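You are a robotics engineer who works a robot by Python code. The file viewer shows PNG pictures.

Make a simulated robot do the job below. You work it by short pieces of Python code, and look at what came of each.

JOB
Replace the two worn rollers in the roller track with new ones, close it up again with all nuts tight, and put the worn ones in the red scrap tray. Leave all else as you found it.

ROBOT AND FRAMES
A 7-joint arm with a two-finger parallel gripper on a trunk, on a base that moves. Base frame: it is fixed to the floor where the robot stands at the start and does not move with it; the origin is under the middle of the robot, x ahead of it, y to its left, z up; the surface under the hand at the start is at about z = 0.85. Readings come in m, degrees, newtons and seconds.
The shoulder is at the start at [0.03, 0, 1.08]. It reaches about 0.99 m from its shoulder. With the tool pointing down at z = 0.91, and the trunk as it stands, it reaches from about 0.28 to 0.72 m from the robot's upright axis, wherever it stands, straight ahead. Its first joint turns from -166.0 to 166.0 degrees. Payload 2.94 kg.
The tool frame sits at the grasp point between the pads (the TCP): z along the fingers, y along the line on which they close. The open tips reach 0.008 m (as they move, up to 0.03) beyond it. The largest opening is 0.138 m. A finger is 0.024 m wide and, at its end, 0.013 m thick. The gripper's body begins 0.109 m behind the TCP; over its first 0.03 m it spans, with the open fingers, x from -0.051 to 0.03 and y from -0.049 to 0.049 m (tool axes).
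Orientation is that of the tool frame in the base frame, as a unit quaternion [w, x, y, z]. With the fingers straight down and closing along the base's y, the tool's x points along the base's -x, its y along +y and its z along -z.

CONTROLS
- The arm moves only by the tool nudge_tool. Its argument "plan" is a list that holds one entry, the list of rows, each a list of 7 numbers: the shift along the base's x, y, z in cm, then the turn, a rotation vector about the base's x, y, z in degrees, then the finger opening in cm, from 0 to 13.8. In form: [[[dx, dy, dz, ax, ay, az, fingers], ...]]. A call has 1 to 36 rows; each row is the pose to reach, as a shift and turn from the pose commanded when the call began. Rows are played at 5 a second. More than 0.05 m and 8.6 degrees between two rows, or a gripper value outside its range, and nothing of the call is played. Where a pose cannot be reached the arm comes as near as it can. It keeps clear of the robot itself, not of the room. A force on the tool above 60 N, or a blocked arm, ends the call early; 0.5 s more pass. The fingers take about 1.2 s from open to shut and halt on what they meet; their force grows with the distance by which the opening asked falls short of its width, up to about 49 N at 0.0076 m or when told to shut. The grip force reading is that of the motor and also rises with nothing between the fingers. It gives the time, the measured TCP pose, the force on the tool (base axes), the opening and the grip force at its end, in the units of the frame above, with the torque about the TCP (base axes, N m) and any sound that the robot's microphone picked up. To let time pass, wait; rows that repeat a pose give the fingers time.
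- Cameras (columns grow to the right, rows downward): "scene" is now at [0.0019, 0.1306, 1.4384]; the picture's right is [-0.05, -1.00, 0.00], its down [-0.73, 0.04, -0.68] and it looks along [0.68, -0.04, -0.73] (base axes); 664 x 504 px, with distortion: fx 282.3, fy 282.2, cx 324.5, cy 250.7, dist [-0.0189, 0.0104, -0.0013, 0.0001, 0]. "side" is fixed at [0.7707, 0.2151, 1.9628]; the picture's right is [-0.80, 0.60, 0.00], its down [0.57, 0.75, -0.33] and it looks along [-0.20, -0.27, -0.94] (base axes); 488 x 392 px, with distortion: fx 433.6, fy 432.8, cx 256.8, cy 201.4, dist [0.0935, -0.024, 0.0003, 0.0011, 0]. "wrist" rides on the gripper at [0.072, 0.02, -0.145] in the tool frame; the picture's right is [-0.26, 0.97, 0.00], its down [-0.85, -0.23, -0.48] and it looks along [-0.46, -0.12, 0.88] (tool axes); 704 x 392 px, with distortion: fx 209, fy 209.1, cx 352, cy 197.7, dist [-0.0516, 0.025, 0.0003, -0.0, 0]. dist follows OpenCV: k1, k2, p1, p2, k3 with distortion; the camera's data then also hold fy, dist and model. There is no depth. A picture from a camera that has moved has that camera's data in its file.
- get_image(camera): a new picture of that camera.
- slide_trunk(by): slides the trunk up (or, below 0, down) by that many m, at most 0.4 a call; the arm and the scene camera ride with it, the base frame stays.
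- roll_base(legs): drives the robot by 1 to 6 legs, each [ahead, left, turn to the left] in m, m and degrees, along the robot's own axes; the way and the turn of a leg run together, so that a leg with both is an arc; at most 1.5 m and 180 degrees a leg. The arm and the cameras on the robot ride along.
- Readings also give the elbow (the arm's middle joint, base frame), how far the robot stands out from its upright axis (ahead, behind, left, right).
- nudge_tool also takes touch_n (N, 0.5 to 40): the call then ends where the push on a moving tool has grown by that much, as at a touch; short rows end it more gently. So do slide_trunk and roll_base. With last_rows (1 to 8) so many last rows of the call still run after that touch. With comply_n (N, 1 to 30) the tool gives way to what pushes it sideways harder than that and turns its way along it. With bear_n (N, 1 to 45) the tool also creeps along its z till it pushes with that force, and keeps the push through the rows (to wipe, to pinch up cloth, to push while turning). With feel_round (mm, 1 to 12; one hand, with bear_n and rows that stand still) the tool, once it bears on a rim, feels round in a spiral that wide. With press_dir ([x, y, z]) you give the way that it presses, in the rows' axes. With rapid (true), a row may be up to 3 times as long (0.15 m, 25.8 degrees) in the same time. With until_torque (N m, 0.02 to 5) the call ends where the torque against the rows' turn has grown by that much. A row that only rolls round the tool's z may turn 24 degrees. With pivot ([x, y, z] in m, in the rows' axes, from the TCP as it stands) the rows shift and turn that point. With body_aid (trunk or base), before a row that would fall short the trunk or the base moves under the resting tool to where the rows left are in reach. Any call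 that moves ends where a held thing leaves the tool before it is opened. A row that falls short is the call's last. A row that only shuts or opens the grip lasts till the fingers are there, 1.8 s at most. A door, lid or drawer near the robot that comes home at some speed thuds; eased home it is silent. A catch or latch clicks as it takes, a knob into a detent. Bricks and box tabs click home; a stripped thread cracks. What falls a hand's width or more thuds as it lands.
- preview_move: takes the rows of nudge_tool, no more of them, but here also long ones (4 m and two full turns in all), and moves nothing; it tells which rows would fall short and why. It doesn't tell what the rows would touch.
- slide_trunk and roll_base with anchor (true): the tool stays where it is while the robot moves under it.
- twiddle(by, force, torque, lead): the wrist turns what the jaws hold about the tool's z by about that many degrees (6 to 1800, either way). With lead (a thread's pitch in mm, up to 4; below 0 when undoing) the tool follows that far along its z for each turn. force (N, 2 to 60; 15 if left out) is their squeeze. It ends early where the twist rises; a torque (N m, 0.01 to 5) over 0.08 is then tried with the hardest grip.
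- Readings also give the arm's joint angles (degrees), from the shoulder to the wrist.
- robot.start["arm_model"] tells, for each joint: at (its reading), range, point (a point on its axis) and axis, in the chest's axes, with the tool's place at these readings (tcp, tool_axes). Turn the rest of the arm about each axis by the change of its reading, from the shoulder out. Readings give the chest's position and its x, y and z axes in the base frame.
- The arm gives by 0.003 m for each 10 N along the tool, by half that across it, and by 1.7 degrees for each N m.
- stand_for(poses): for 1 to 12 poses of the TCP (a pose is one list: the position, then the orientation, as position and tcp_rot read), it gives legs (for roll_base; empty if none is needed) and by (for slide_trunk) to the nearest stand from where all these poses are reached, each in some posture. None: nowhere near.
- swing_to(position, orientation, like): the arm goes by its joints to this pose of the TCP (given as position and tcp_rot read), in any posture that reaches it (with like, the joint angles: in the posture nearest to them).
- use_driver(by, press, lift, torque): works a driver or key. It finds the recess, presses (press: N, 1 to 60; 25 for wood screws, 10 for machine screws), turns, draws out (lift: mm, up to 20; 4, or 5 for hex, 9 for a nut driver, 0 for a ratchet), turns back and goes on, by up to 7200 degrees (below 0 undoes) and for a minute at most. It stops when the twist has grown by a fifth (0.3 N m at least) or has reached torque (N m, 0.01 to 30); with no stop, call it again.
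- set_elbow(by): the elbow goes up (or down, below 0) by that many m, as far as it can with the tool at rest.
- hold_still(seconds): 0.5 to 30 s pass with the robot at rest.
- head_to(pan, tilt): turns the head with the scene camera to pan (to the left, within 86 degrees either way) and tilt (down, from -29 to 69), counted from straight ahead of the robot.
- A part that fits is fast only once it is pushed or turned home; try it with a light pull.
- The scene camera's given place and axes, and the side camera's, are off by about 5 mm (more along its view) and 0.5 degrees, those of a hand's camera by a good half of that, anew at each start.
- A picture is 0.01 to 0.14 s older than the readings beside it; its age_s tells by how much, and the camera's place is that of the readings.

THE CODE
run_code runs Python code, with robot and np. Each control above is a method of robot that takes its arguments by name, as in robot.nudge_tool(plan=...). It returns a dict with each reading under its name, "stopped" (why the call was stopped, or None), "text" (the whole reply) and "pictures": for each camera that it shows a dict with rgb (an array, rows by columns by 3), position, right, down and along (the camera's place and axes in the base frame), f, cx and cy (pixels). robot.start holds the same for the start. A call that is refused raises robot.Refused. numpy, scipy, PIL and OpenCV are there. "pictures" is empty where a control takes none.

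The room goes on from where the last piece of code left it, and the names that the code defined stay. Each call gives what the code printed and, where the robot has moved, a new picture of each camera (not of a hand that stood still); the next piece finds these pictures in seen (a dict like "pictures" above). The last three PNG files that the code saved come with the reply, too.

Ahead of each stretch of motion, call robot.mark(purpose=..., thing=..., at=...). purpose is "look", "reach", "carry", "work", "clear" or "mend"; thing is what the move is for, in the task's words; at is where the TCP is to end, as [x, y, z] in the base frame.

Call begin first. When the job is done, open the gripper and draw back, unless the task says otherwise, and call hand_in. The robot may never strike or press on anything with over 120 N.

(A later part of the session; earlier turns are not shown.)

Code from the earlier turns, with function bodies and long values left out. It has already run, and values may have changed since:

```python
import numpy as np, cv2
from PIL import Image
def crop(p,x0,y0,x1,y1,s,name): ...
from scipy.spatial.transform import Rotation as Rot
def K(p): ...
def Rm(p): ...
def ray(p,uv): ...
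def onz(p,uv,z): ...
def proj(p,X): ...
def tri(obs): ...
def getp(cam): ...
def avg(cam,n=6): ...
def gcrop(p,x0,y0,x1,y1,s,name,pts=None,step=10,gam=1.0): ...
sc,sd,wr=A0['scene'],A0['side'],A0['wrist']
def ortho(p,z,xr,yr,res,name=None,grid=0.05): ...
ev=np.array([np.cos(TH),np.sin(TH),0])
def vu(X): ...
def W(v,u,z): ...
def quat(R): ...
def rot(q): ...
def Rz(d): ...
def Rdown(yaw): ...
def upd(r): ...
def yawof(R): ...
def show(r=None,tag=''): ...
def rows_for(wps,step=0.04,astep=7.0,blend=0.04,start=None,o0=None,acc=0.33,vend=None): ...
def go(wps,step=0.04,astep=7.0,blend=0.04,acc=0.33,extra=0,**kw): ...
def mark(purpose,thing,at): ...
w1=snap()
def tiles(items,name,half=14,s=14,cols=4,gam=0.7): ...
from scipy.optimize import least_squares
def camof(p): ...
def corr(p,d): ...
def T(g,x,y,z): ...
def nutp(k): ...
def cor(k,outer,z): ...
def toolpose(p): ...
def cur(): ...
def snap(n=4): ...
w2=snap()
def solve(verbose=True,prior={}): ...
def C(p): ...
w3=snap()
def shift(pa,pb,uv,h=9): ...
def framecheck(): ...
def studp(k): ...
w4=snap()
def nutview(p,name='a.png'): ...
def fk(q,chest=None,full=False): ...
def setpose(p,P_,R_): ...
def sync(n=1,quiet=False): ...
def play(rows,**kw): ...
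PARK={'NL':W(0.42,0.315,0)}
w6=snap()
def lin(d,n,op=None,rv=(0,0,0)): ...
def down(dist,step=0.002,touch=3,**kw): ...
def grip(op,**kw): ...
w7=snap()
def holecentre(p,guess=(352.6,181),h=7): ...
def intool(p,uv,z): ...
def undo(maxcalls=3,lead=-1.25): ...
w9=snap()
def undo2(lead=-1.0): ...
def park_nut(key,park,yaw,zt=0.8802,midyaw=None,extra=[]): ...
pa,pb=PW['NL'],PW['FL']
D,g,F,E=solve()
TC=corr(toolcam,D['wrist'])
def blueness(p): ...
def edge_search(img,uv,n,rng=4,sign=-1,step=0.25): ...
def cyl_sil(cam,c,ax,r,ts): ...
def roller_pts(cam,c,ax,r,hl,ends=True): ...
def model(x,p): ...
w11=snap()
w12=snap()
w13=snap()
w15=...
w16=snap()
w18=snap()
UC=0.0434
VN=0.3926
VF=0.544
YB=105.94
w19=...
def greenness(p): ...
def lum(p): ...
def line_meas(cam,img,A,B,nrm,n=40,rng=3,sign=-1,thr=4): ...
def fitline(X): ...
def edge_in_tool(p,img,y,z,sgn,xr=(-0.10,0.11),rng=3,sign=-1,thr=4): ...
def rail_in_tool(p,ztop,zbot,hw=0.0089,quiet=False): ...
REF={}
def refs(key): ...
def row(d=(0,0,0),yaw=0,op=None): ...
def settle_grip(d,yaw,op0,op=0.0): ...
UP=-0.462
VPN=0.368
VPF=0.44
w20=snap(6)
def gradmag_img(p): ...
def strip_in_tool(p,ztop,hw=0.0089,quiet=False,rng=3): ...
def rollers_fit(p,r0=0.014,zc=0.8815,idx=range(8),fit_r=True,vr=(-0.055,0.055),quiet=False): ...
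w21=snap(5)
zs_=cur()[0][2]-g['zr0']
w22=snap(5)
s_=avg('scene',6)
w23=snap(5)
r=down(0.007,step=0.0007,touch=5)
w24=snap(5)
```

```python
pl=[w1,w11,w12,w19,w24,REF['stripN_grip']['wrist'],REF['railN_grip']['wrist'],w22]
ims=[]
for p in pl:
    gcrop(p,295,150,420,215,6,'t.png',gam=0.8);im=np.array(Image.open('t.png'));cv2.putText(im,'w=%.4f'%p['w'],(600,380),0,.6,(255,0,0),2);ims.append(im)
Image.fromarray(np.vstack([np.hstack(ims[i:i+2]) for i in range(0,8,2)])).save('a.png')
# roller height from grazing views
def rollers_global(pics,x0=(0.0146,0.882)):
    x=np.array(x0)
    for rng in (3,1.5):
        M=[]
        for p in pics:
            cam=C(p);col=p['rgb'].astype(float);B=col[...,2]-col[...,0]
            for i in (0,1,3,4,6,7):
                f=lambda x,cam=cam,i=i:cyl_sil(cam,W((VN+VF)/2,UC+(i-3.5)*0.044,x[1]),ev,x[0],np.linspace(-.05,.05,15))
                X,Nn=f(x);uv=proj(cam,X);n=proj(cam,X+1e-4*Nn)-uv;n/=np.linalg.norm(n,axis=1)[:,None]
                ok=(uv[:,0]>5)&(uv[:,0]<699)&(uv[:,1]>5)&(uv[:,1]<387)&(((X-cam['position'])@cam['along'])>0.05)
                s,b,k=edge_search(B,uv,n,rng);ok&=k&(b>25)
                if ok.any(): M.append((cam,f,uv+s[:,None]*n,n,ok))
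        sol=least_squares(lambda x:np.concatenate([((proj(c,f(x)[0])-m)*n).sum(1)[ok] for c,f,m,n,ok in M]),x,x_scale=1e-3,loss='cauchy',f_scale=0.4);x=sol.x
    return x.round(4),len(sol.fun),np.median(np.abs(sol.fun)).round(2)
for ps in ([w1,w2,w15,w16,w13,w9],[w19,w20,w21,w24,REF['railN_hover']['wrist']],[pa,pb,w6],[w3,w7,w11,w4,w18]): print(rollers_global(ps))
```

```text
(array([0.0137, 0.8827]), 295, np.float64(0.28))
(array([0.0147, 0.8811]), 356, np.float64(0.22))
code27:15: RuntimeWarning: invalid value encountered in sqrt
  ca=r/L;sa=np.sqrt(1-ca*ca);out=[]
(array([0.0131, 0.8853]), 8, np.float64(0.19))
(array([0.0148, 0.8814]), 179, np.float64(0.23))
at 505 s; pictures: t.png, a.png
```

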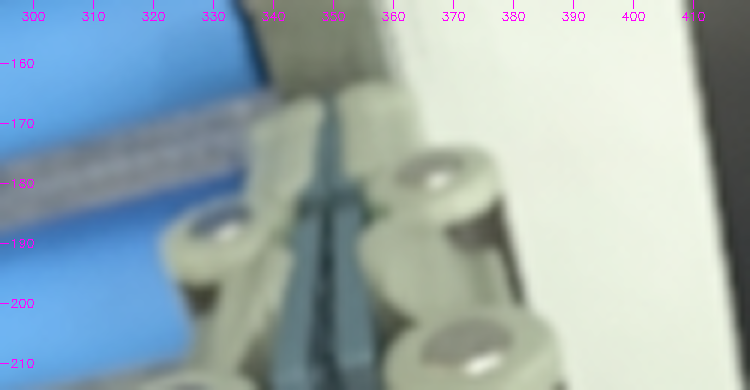

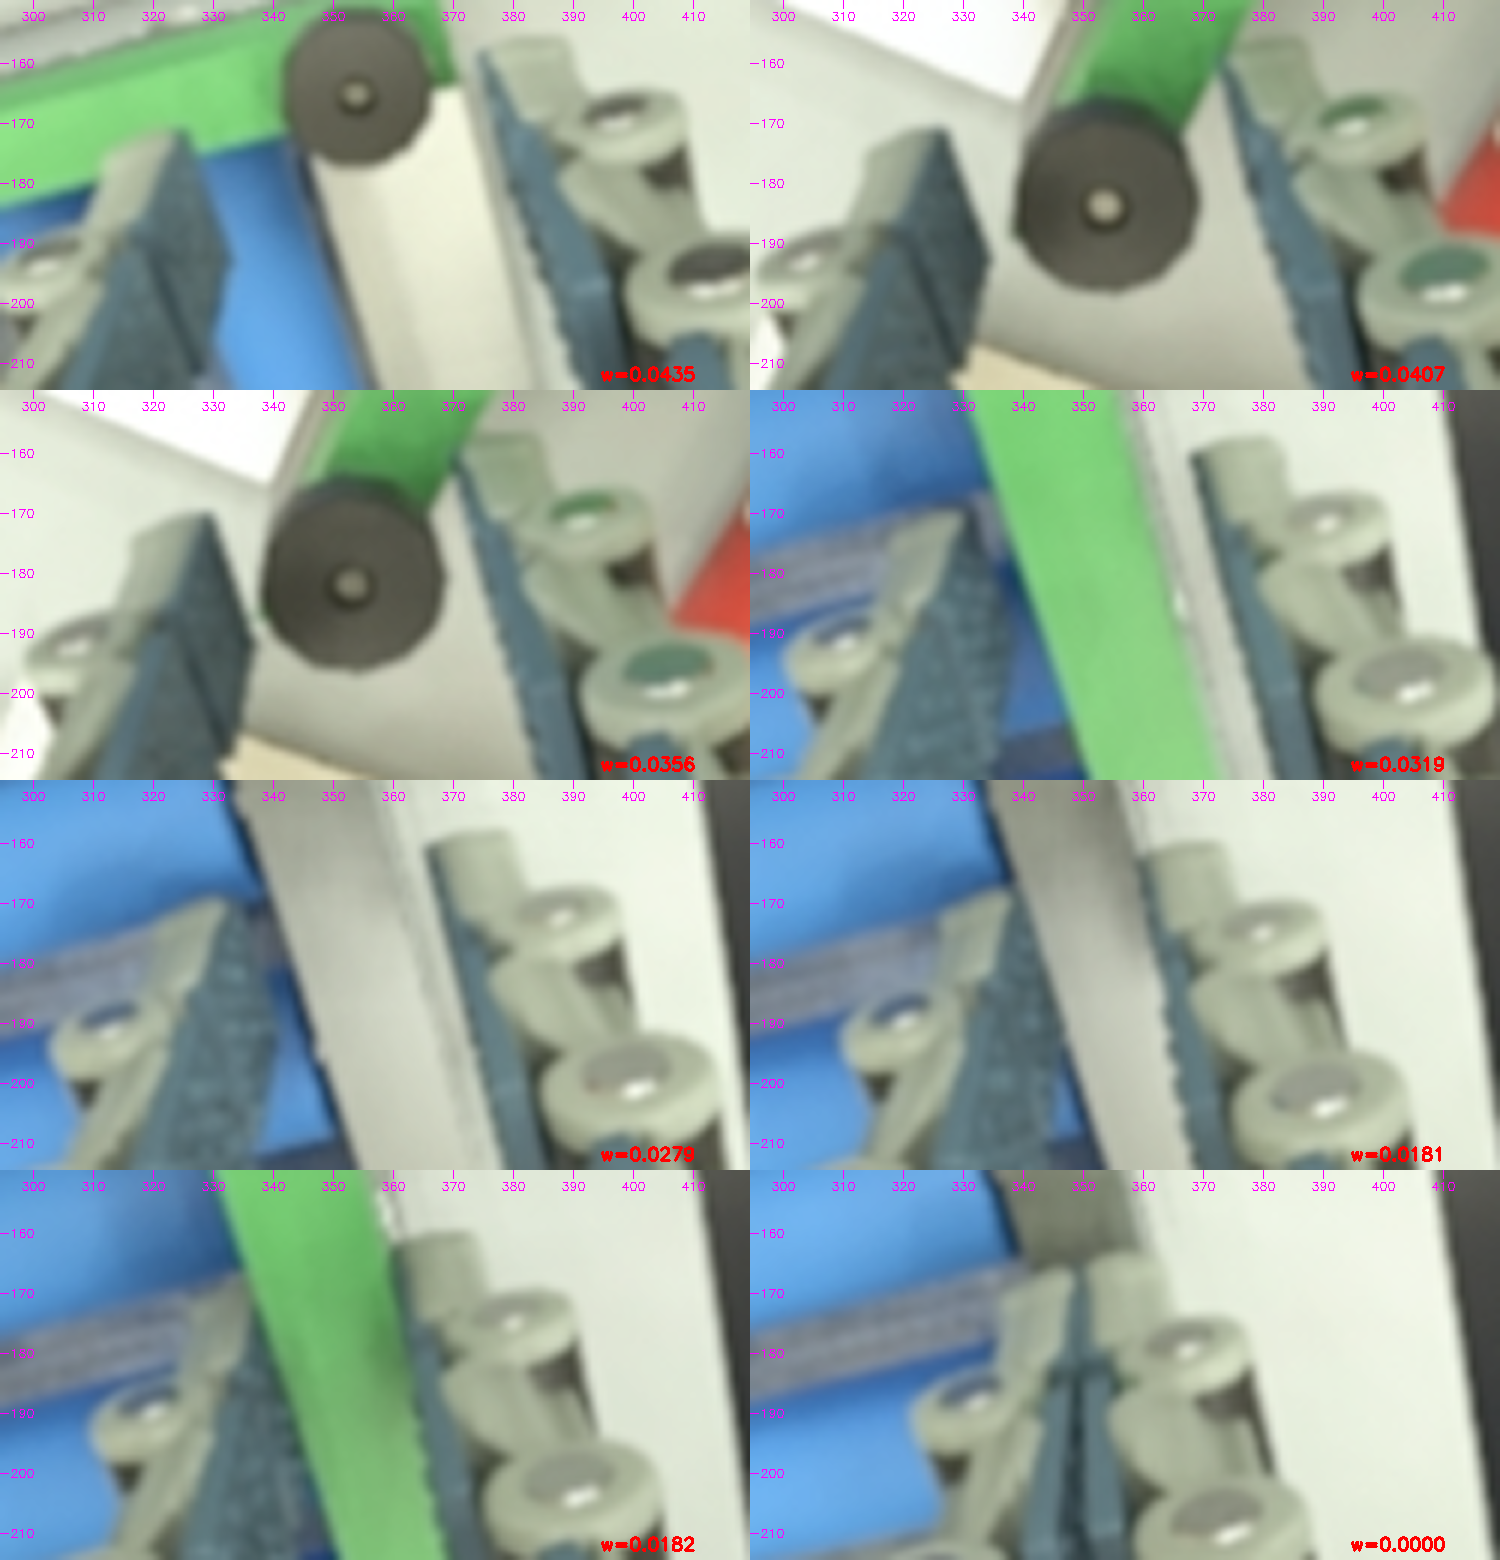

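```python
def onx(cam,uv,x):
    d=ray(cam,uv)[0];o=np.array(cam['position']);return o+d*(x-o[0])/d[0]
pins=[(.138,(233,222),(485,162.5)),(.0435,(301.5,192.5),(397,168)),(.0407,(303.3,192.5),(395,168.8)),(.0356,(306.5,191.7),(391.3,170)),(.0319,(309,190.5),(389.3,171)),(.0279,(312,190),(387,171.7)),(.0181,(319,188.8),(379.3,174.3)),(0,(331,186.3),(366.5,178.3))]
for xb in (0.013,0.015):
    for w,a,b in pins:
        A,B=onx(TC,a,xb),onx(TC,b,xb);print(xb,w,'y',(A[1]*1e3).round(1),(B[1]*1e3).round(1),'extra half %.1f'%(((B[1]-A[1])-w)/2*1e3),'z',(A[2]*1e3).round(1),(B[2]*1e3).round(1),'mean %.1f'%((A[2]+B[2])*500))
tips=[(.138,(269.3,193.8),(437.5,151.3)),(.0435,(325.7,170.6),(374,157.7)),(.0407,(327,170.4),(372.5,158.3)),(.0356,(329.7,169.7),(370,159.3)),(.0319,(331.3,169),(367.7,159.5)),(.0279,(333.3,168.7),(365.3,160.2)),(.0181,(338.7,167.2),(359.8,162)),(0,(349.3,165.3),(349.3,165.3))]
for w,a,b in tips:
    A,B=onx(TC,a,.0118),onx(TC,b,.0118);print(w,'y',(A[1]*1e3).round(1),(B[1]*1e3).round(1),'z',(A[2]*1e3).round(1),(B[2]*1e3).round(1),'mean %.1f'%((A[2]+B[2])*500))
tiles([(wr,(233,222)),(wr,(485,162.5))],'a.png',half=16,s=14,cols=2)
```

```text
0.013 0.138 y -82.2 82.8 extra half 13.5 z -29.0 -31.0 mean -30.0
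0.013 0.0435 y -36.0 35.4 extra half 13.9 z -8.5 -7.5 mean -8.0
0.013 0.0407 y -34.3 33.8 extra half 13.7 z -9.3 -8.0 mean -8.7
0.013 0.0356 y -31.8 31.1 extra half 13.7 z -9.4 -8.5 mean -8.9
0.013 0.0319 y -30.1 29.6 extra half 13.9 z -8.3 -9.4 mean -8.9
0.013 0.0279 y -27.6 27.9 extra half 13.8 z -8.8 -9.6 mean -9.2
0.013 0.0181 y -22.1 22.3 extra half 13.1 z -9.8 -10.8 mean -10.3
0.013 0 y -12.8 13.1 extra half 13.0 z -10.7 -12.1 mean -11.4
0.015 0.138 y -78.8 80.6 extra half 10.7 z -33.0 -34.9 mean -34.0
0.015 0.0435 y -34.1 34.8 extra half 12.7 z -13.2 -12.2 mean -12.7
0.015 0.0407 y -32.5 33.3 extra half 12.6 z -14.0 -12.7 mean -13.4
0.015 0.0356 y -30.1 30.7 extra half 12.6 z -14.0 -13.2 mean -13.6
0.015 0.0319 y -28.4 29.2 extra half 12.8 z -13.0 -14.0 mean -13.5
0.015 0.0279 y -26.1 27.6 extra half 12.9 z -13.5 -14.3 mean -13.9
0.015 0.0181 y -20.7 22.2 extra half 12.4 z -14.4 -15.4 mean -14.9
0.015 0 y -11.8 13.3 extra half 12.5 z -15.3 -16.7 mean -16.0
0.138 y -69.3 69.0 z 8.4 7.8 mean 8.1
0.0435 y -21.8 22.2 z 28.9 29.8 mean 29.4
0.0407 y -20.6 20.8 z 28.6 29.3 mean 28.9
0.0356 y -18.0 18.5 z 28.5 28.3 mean 28.4
0.0319 y -16.6 16.5 z 29.3 29.4 mean 29.3
0.0279 y -14.7 14.4 z 28.7 29.2 mean 28.9
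0.0181 y -9.7 9.4 z 28.9 28.2 mean 28.6
0 y -0.0 -0.0 z 26.7 26.7 mean 26.7
at 505 s; pictures: a.png
```

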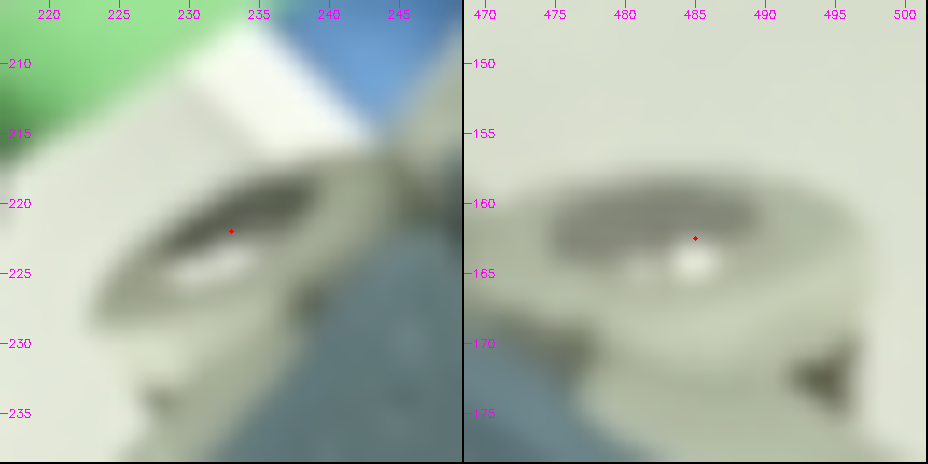

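```python
def Rtilt(deg,yaw=None): return Rot.from_rotvec(ev*np.radians(deg))*Rdown(YB if yaw is None else yaw)
RS=Rtilt(18)
for nm,tp in [('parkN',W(VPN,UP-0.004,0.897)),('parkF',W(VPF,UP-0.004,0.897)),('parkF hi',W(VPF,UP-0.004,0.97))]:
    P_,R_=cur();rows=[[*((tp-P_)*100),*(RS*R_.inv()).as_rotvec(degrees=True),2.0]]
    print(nm,robot.preview_move(plan=[[[float(x) for x in rows[0]]]])['text'][:300])
P_,R_=cur()
mark('mend','near strip',W(0.3922,0.0394,0.9224))
r=go([(P_+[0,0,0.004],Rtilt(4),2.8),(W(0.3922,0.0394,0.930),RS,2.4)],blend=0.003,astep=5)
w25=snap(5)
def strip_world(p,ztop=0.8975,v0=VN,side=1,ur=(-0.06,0.15),rng=3,quiet=False,hw=0.0089):
    cam=C(p);uv,ok,s,b=line_meas(cam,lum(p),W(v0+side*hw,ur[0],ztop),W(v0+side*hw,ur[1],ztop),side*ev,n=60,rng=rng,thr=8)
    X=vu(onz(cam,uv[ok],ztop));c,e=fitline(np.c_[X[:,1]-UC,X[:,0]])
    if not quiet: print('edge-based centre v %.4f, yaw %.2f, n %d res %.2f'%(c[0]-side*hw,106-np.degrees(c[1]),ok.sum(),e*1e3))
    return c[0]-side*hw,106-np.degrees(c[1])
strip_world(w25);strip_world(REF['stripN_grip']['wrist']);o=rollers_fit(w25,idx=[3,4,6])
gcrop(w25,280,80,440,310,5,'a.png',gam=0.8)
```

```text
parkN every row is in reach
parkF every row is in reach
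parkF hi every row is in reach
 t=506.7 vu [0.3906 0.0398 0.9283] yaw 106.25 lean(v,u) deg [ 0.15 17.44] F [-0.6  0.6  0.6] M [-0.01 -0.01  0.02] w 0.024 gf 0.1 stop: None
   est vu [0.3912 0.0394 0.93  ] yaw 106.18 lean [ 0.13 17.51] off [-0.4 -0.2  1.8] inst [-0.8 -0.7  1.5] q [16.4, 13.0, 29.3, 126.8, 16.6, 44.1, -106.0]
edge-based centre v 0.3908, yaw 105.85, n 45 res 0.07
edge-based centre v 0.3923, yaw 105.80, n 60 res 0.12
 roller 3 du 1.19 mm r 14.81 22 25 0.11
at 507 s; pictures: scene, wrist, side, a.png
```

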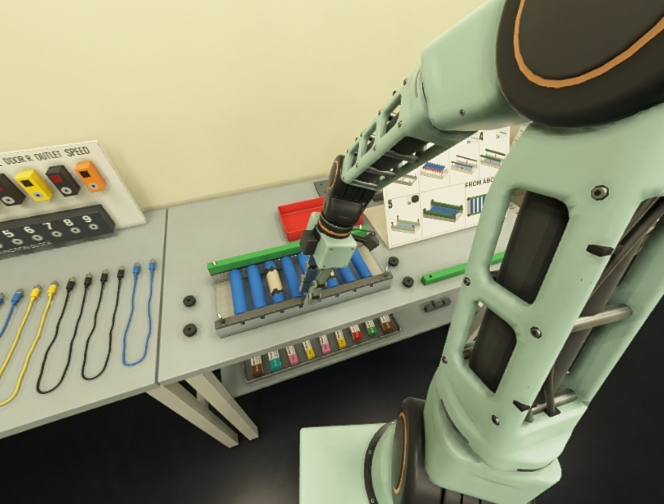

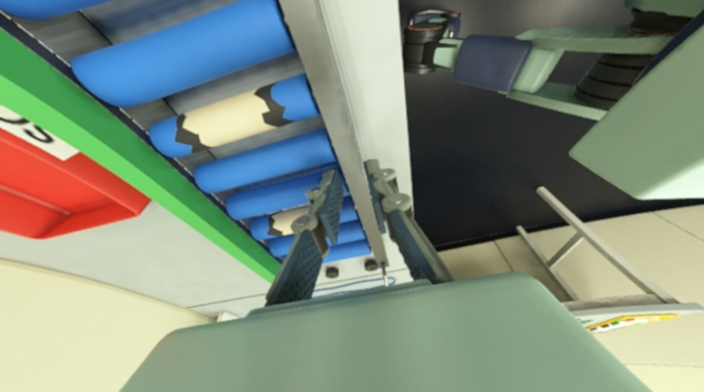

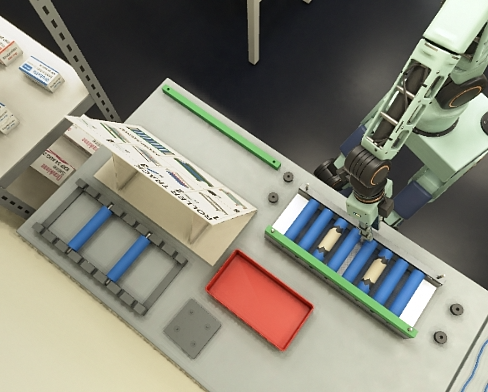

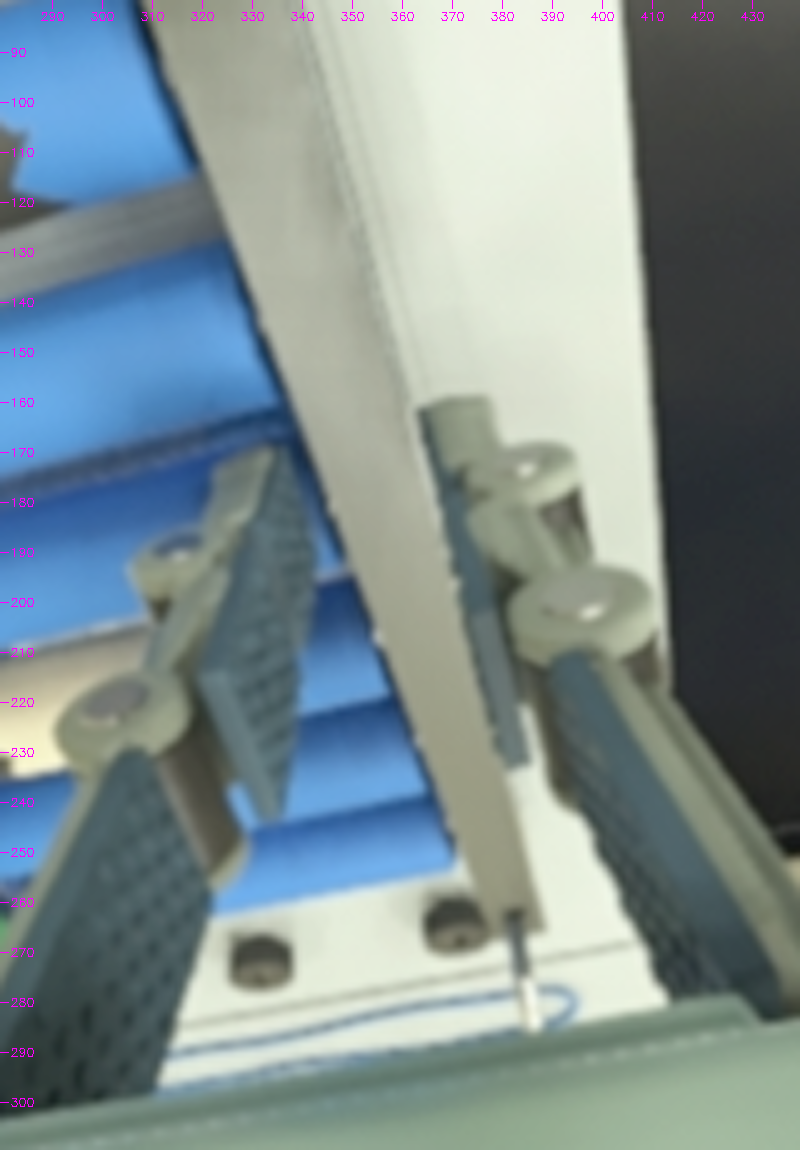

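```python
RS=Rtilt(18,105.88)
r=go([(W(0.3916,0.0398,0.9224),RS,2.4)],step=0.002,touch_n=3)
w26=snap(5);strip_world(w26);o=rollers_fit(w26,idx=[1,3])
P_,R_=cur();print('corner',vu(P_+R_.apply([0.012,0,0.0283])).round(4),'y axis',vu(R_.apply([0,1,0])).round(4))
```

```text
t=508.6 vu [0.3918 0.0403 0.9204] yaw 105.70 lean(v,u) deg [-0.09 18.03] F [-0.2  0.2  1. ] M [-0.02 -0.    0.  ] w 0.024 gf 0.0 stop: None
   est vu [0.3922 0.0399 0.9214] yaw 105.71 lean [-0.08 18.02] off [-0.3 -0.2  1.5] inst [ 0.2 -0.   0.6] q [16.4, 14.5, 29.2, 126.9, 16.7, 43.0, -106.2]
edge-based centre v 0.3915, yaw 106.05, n 60 res 0.07
 roller 3 du 1.42 mm r 14.80 23 25 0.13
corner [0.3921 0.0374 0.8908] y axis [-1.      0.0042  0.0029]
at 509 s; pictures: scene, wrist, side
```

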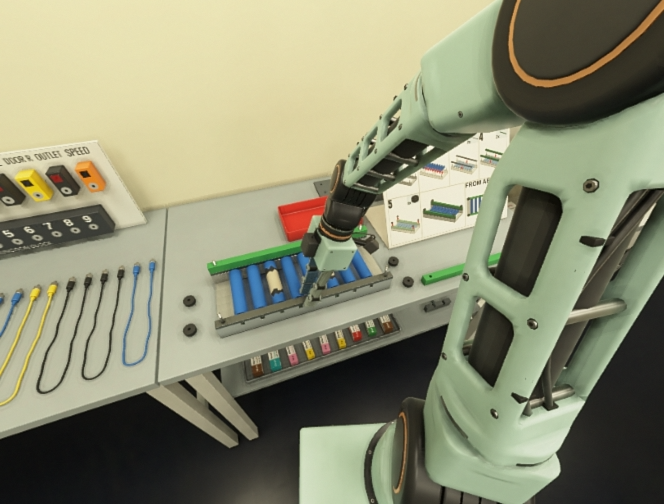

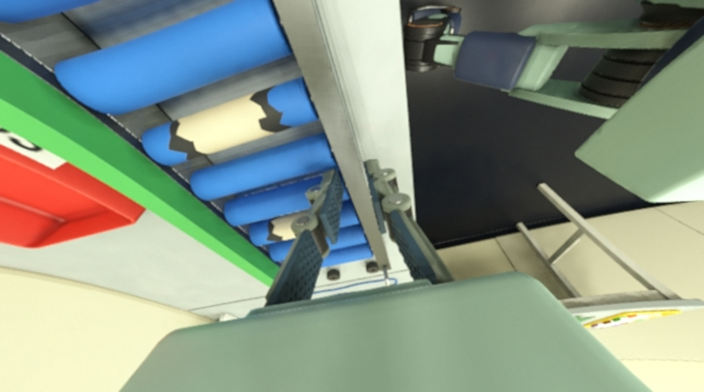

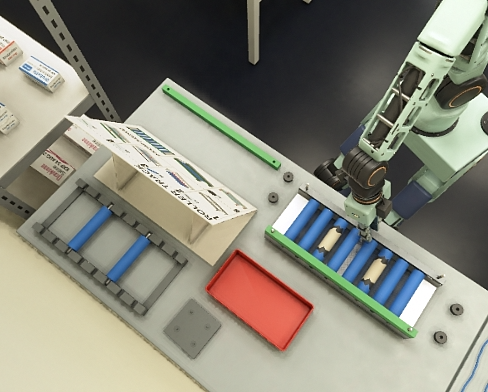

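```python
r=settle_grip(W(-0.0002,0,0.0007),0.22,2.1)
refs('stripN_grip');strip_world(REF['stripN_grip']['wrist'])
mark('carry','near strip',W(VPN,UP-0.004,0.897))
r=go([(cur()[0]+[0,0,0.014],)],step=0.005,extra=4,touch_n=12)
w27=snap(5)
gcrop(w27,280,80,440,310,5,'a.png',gam=0.8)
s_=avg('scene',6);gcrop(s_,200,255,400,345,7,'b.png',gam=0.8)
```

```text
t=509.7 vu [0.3917 0.0403 0.9205] yaw 106.11 lean(v,u) deg [-0.27 17.82] F [-1.   0.1 -0.2] M [ 0.14 -0.01  0.01] w 0.018 gf 49.0 stop: None
   est vu [0.3919 0.0399 0.9215] yaw 106.08 lean [-0.26 17.9 ] off [-0.3 -0.1  1.3] inst [-0.4 -0.1  0.9] q [16.3, 14.5, 29.2, 126.8, 16.4, 43.2, -106.2]
   > mean force: [0.2, -0.14, 0.16]
edge-based centre v 0.3918, yaw 106.03, n 60 res 0.10
 t=511.9 vu [0.3915 0.0403 0.9364] yaw 106.11 lean(v,u) deg [-0.27 17.82] F [ 0.2  0.9 -1.2] M [ 0.    0.   -0.02] w 0.018 gf 49.0 stop: None
   est vu [0.3919 0.04   0.9361] yaw 106.05 lean [-0.29 17.89] off [-0.5  0.1  1.4] inst [-1.   0.7  1.4] q [16.7, 12.6, 29.4, 126.0, 16.9, 45.8, -106.0]
   > mean force: [-0.16, 0.21, -1.38]
at 512 s; pictures: scene, wrist, side, a.png, b.png
```

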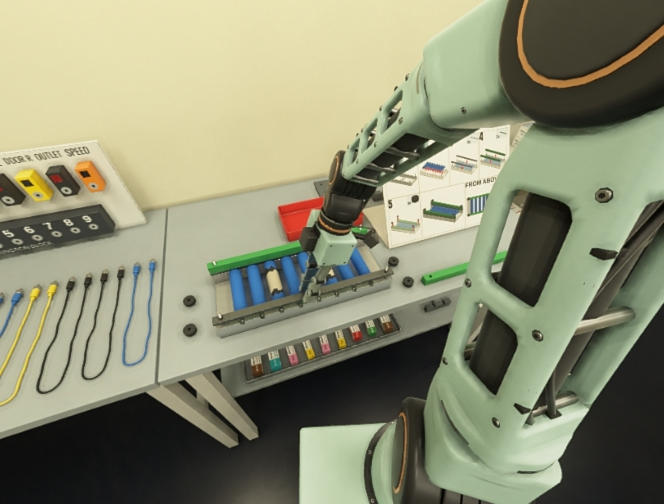

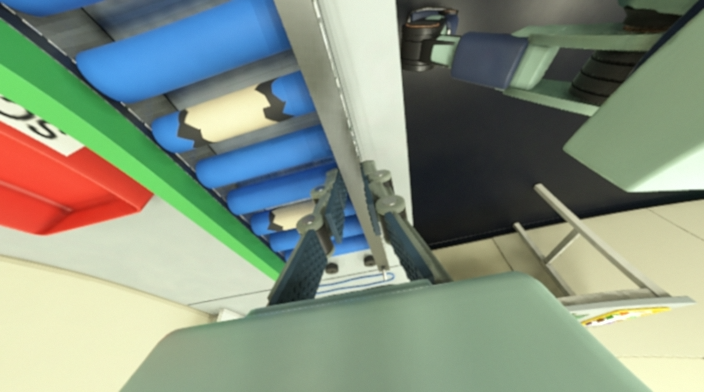

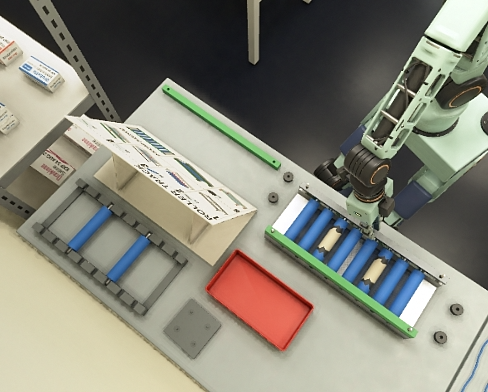

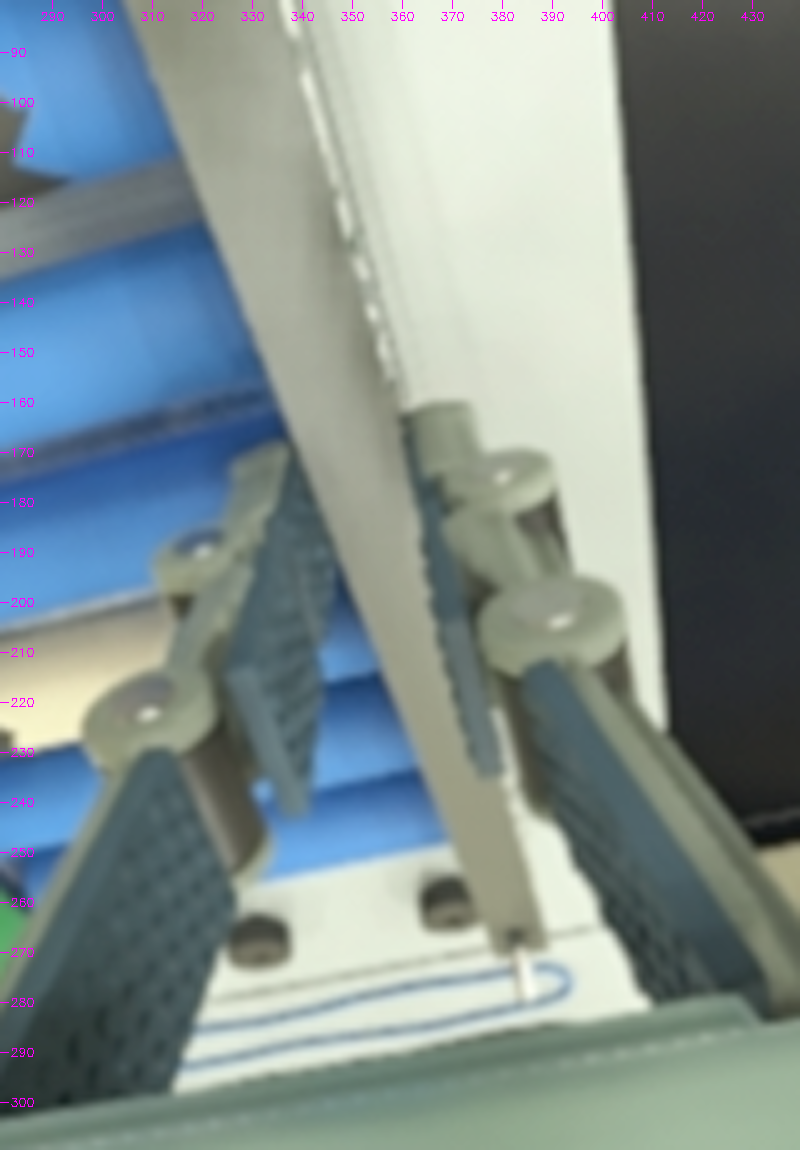

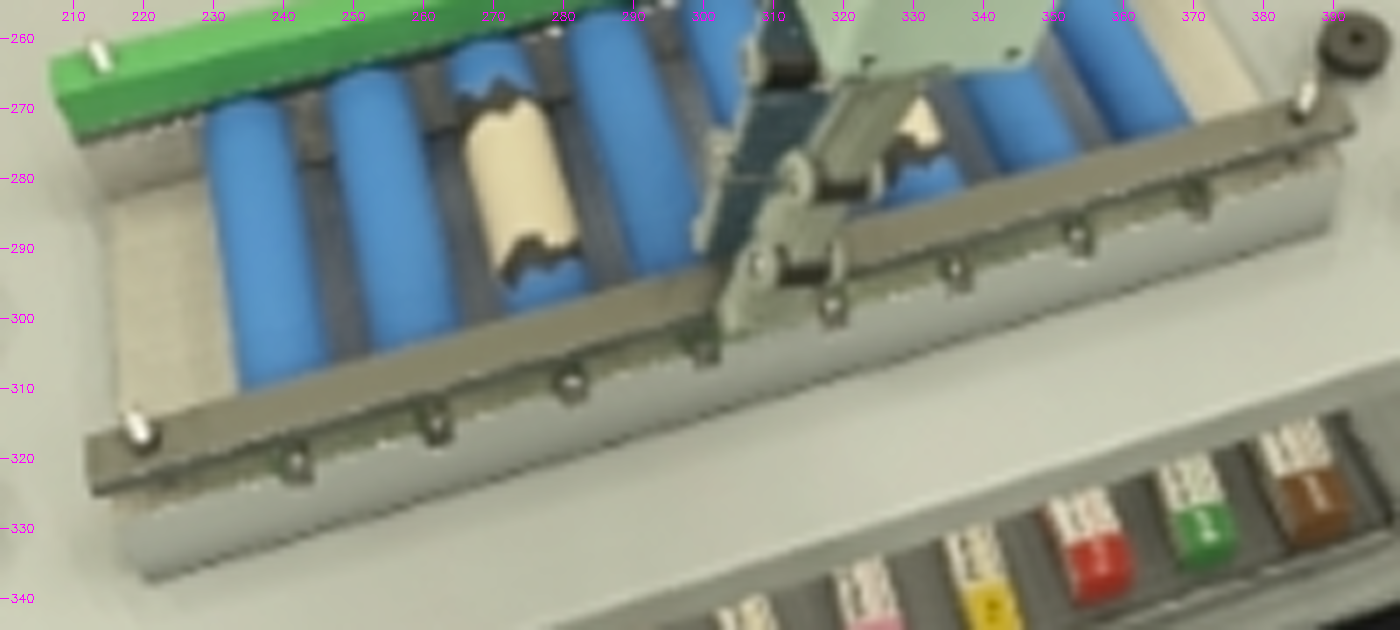

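```python
pg=REF['stripN_grip']['wrist']
print('end shift in wrist',shift(pg,w27,(383,262),h=7))
r=upd(robot.hold_still(seconds=1.5));show(r);print(r['text'].split('\n')[3:6])
w28=snap(5);print('creep',shift(w27,w28,(383,266),h=7),shift(w27,w28,(300,20),h=12))
s2_=avg('scene',6)
tiles([(pg,(383,268)),(w27,(383,268)),(w28,(383,268)),(pg,(300,20)),(REF['stripN_grip']['scene'],(219,322)),(s2_,(219,322)),(REF['stripN_grip']['scene'],(387,274)),(s2_,(387,274))],'a.png',half=12,s=14)
for z in (0,0.014,0.02): print(z,proj(C(sc),W(VN-0.009,UC+0.209,0.8975+z)).round(1),proj(C(sc),W(VN-0.009,UC-0.209,0.8975+z)).round(1), proj(C(pg),W(VN,UC+0.209,0.8975+z)).round(1))
```

```text
end shift in wrist (array([-1.12, -4.96], dtype=float32), 0.946)
 t=513.4 vu [0.3916 0.0402 0.9364] yaw 106.11 lean(v,u) deg [-0.27 17.82] F [ 0.6 -0.2 -1.9] M [-0.01  0.02 -0.02] w 0.018 gf 48.8 stop: None
['ft_force: [0.6, 0.0, -1.9]', 'mean force: [0.17, 0.02, -1.48]', 'moment: [-0.02, 0.02, -0.02]']
   est vu [0.3918 0.0402 0.9361] yaw 106.05 lean [-0.29 17.89] off [-0.6  0.2  1.4] inst [-0.9  0.6  1.5] q [16.7, 12.6, 29.4, 126.0, 16.9, 45.8, -106.0]
creep (array([-0.01, -0.02], dtype=float32), 0.999) (array([ 0.1 , -0.02], dtype=float32), 0.996)
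0 [214.5 327.2] [392.9 275.4] [383.6 270.8]
0.014 [212.5 323.9] [393.9 271.7] [385.3 279.4]
0.02 [211.7 322.5] [394.4 270.2] [386.  283.2]
at 513 s; pictures: scene, wrist, side, a.png
```

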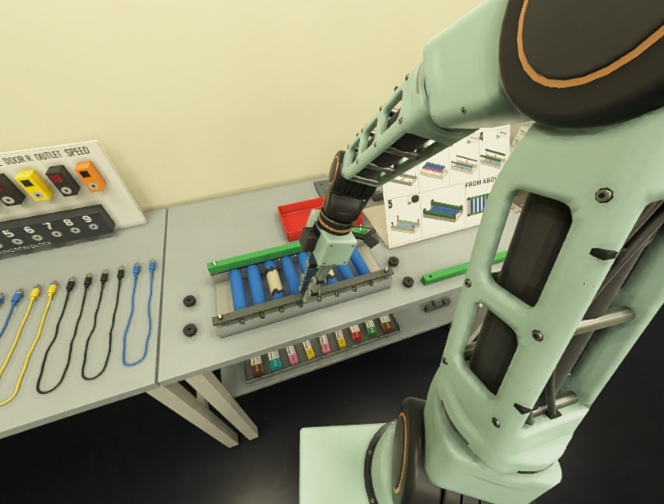

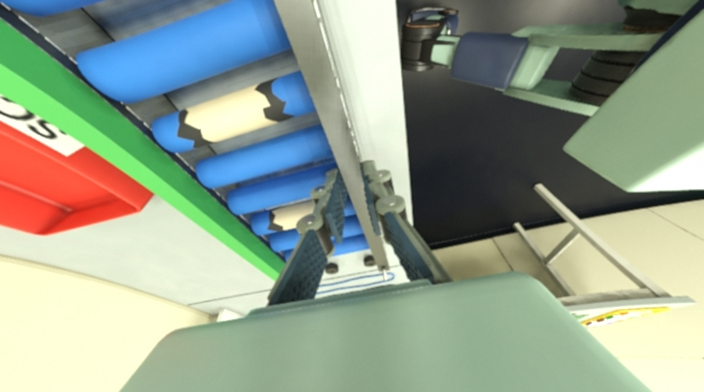

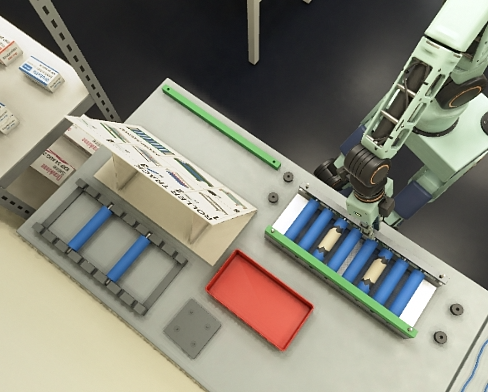

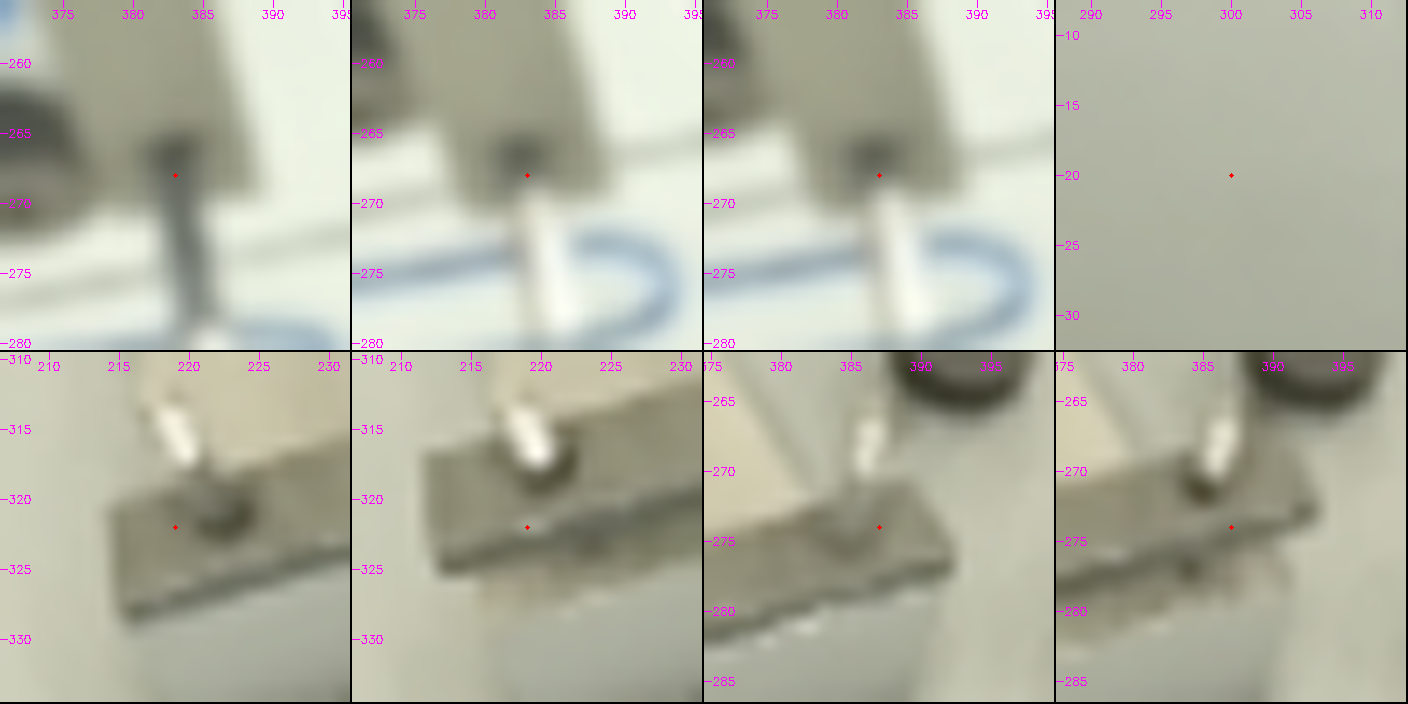

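```python
r=go([(cur()[0]+[0,0,0.038],)],step=0.008,touch_n=10)
refs('stripN_hover')
if not r['stopped']:
    P_,R_=cur();Rp=Rz(-0.33)*R_
    r=go([(W(VN-0.005,-0.1,0.98),),(W(0.3677,-0.466,0.972),Rp),(W(0.3677,-0.466,0.912),)],blend=[0.05,0.04],step=0.032)
    w29=snap(5);gcrop(w29,240,0,460,310,4,'a.png',gam=0.8)
    s_=avg('side',5);gcrop(s_,150,70,300,185,8,'b.png',gam=0.8)
```

```text
t=515.8 vu [0.3919 0.0391 0.9748] yaw 106.11 lean(v,u) deg [-0.27 17.82] F [ 0.2  0.6 -0.6] M [-0.03  0.02 -0.03] w 0.018 gf 48.9 stop: None
   est vu [0.3923 0.0401 0.9745] yaw 106.08 lean [-0.28 17.92] off [-0.6 -0.1  1.6] inst [-0.6 -0.8  2.1] q [17.5, 8.1, 29.6, 123.4, 18.0, 52.6, -105.6]
 t=520.2 vu [ 0.3664 -0.4662  0.9104] yaw 105.54 lean(v,u) deg [-0.44 17.76] F [ 0.3 -0.5 -1.8] M [ 0.01 -0.02 -0.02] w 0.018 gf 48.8 stop: None
   est vu [ 0.3665 -0.4659  0.9119] yaw 105.59 lean [-0.38 17.78] off [-0.6 -0.1  1.4] inst [-0.6 -0.1  1. ] q [46.7, 52.2, 9.4, 61.2, 2.3, 82.3, -146.2]
at 520 s; pictures: scene, wrist, side, a.png, b.png
```

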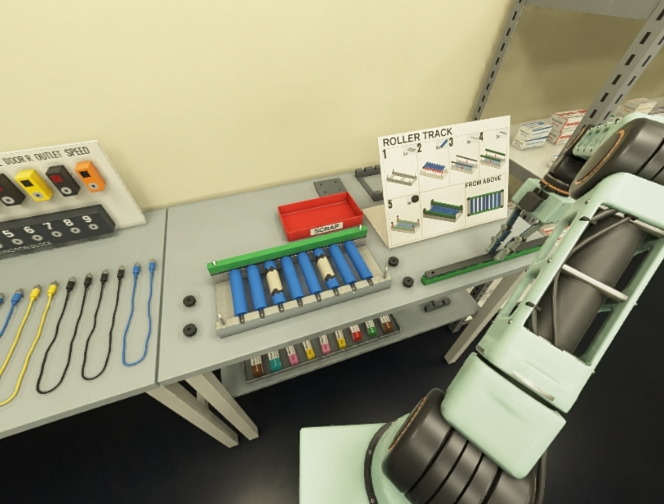

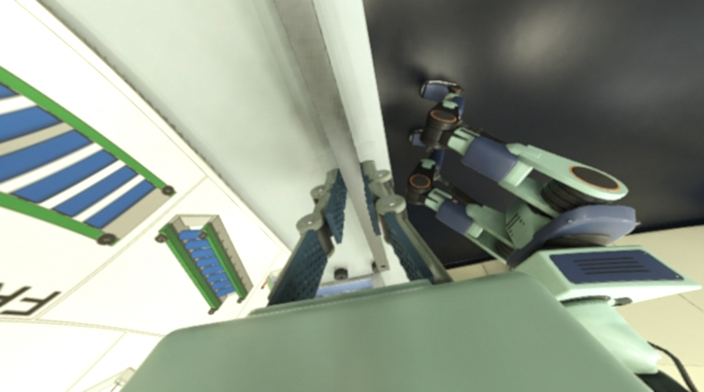

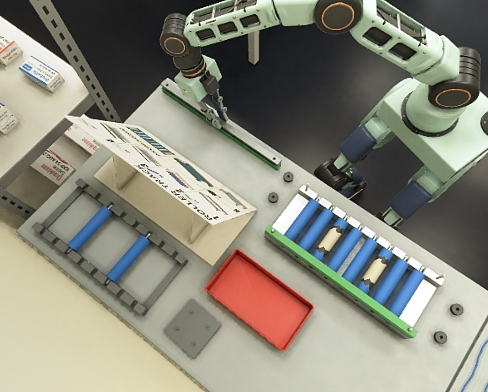

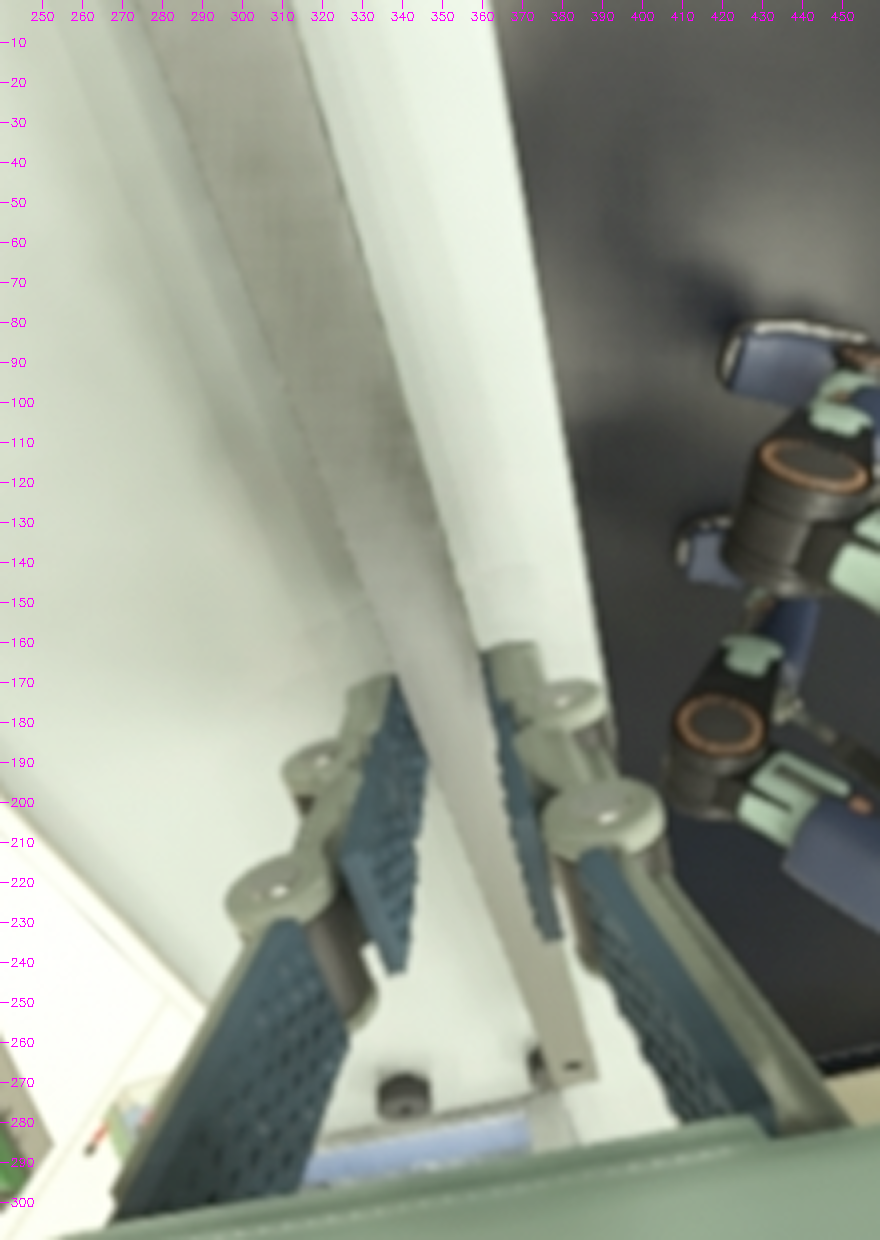

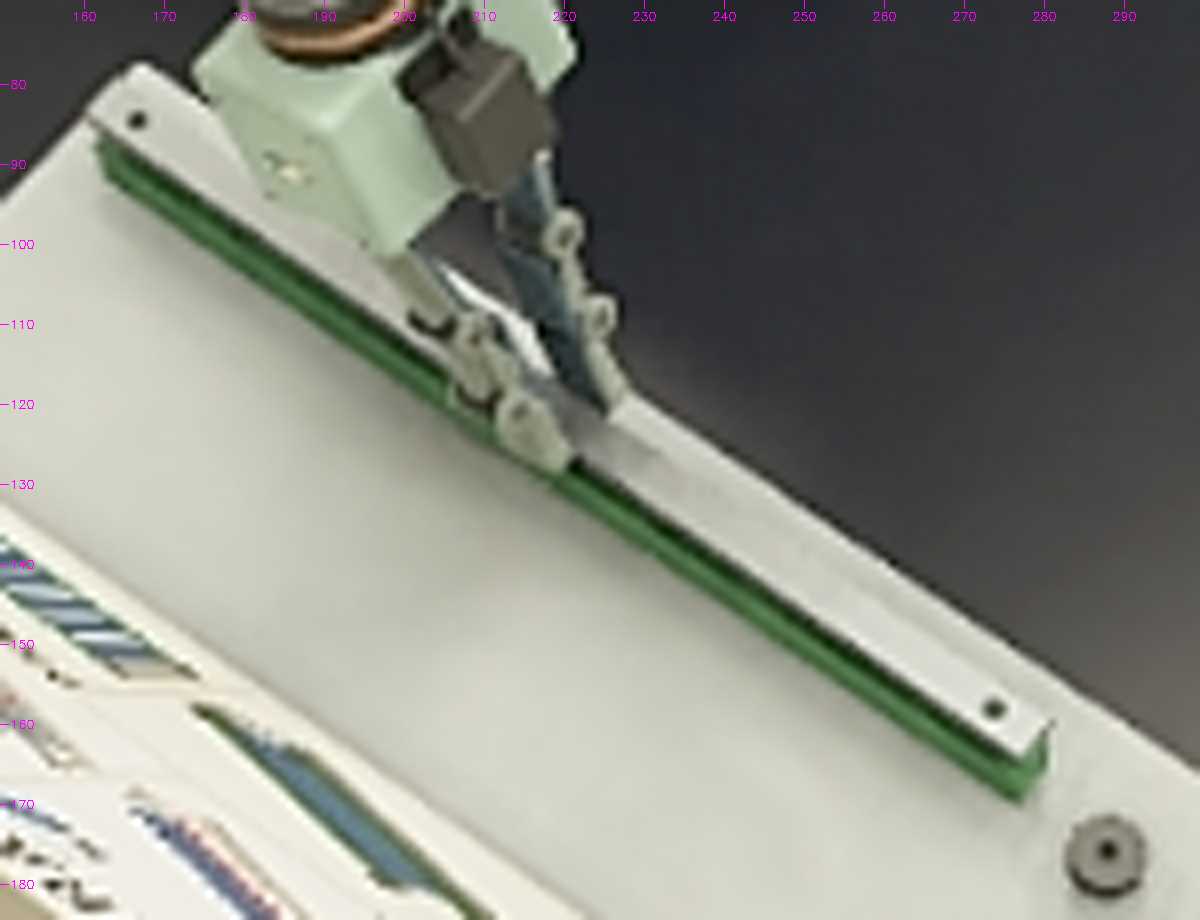

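```python
rows=[row(W(0.0008,0,-0.0015),0.05),row(W(0.0016,0,-0.003),0.1)]+[row(W(0.0016,0,-0.003-0.0015*(i+1)),0.1) for i in range(8)]
r=play(rows,touch_n=3.5)
PARK['stripN']=cur();refs('stripN_park')
gcrop(REF['stripN_park']['wrist'],240,0,460,310,4,'a.png',gam=0.8)
gcrop(REF['stripN_park']['side'],150,70,300,185,8,'b.png',gam=0.8)
```

```text
t=522.3 vu [ 0.3679 -0.4681  0.9034] yaw 105.57 lean(v,u) deg [-0.25 17.89] F [ 0.2  0.1 -0.2] M [ 0.08 -0.04  0.  ] w 0.018 gf 48.5 stop: stopped in row 8: the force on the tool changed by as much as was asked; the commanded pose now lies on the row's line, as far along as the tool got
   est vu [ 0.3689 -0.4665  0.9034] yaw 105.64 lean [-0.26 17.89] off [-0.8 -0.4  1.6] inst [-1.4 -1.5  2. ] q [46.6, 53.1, 9.5, 61.0, 2.3, 81.6, -146.2]
at 522 s; pictures: scene, wrist, side, a.png, b.png
```

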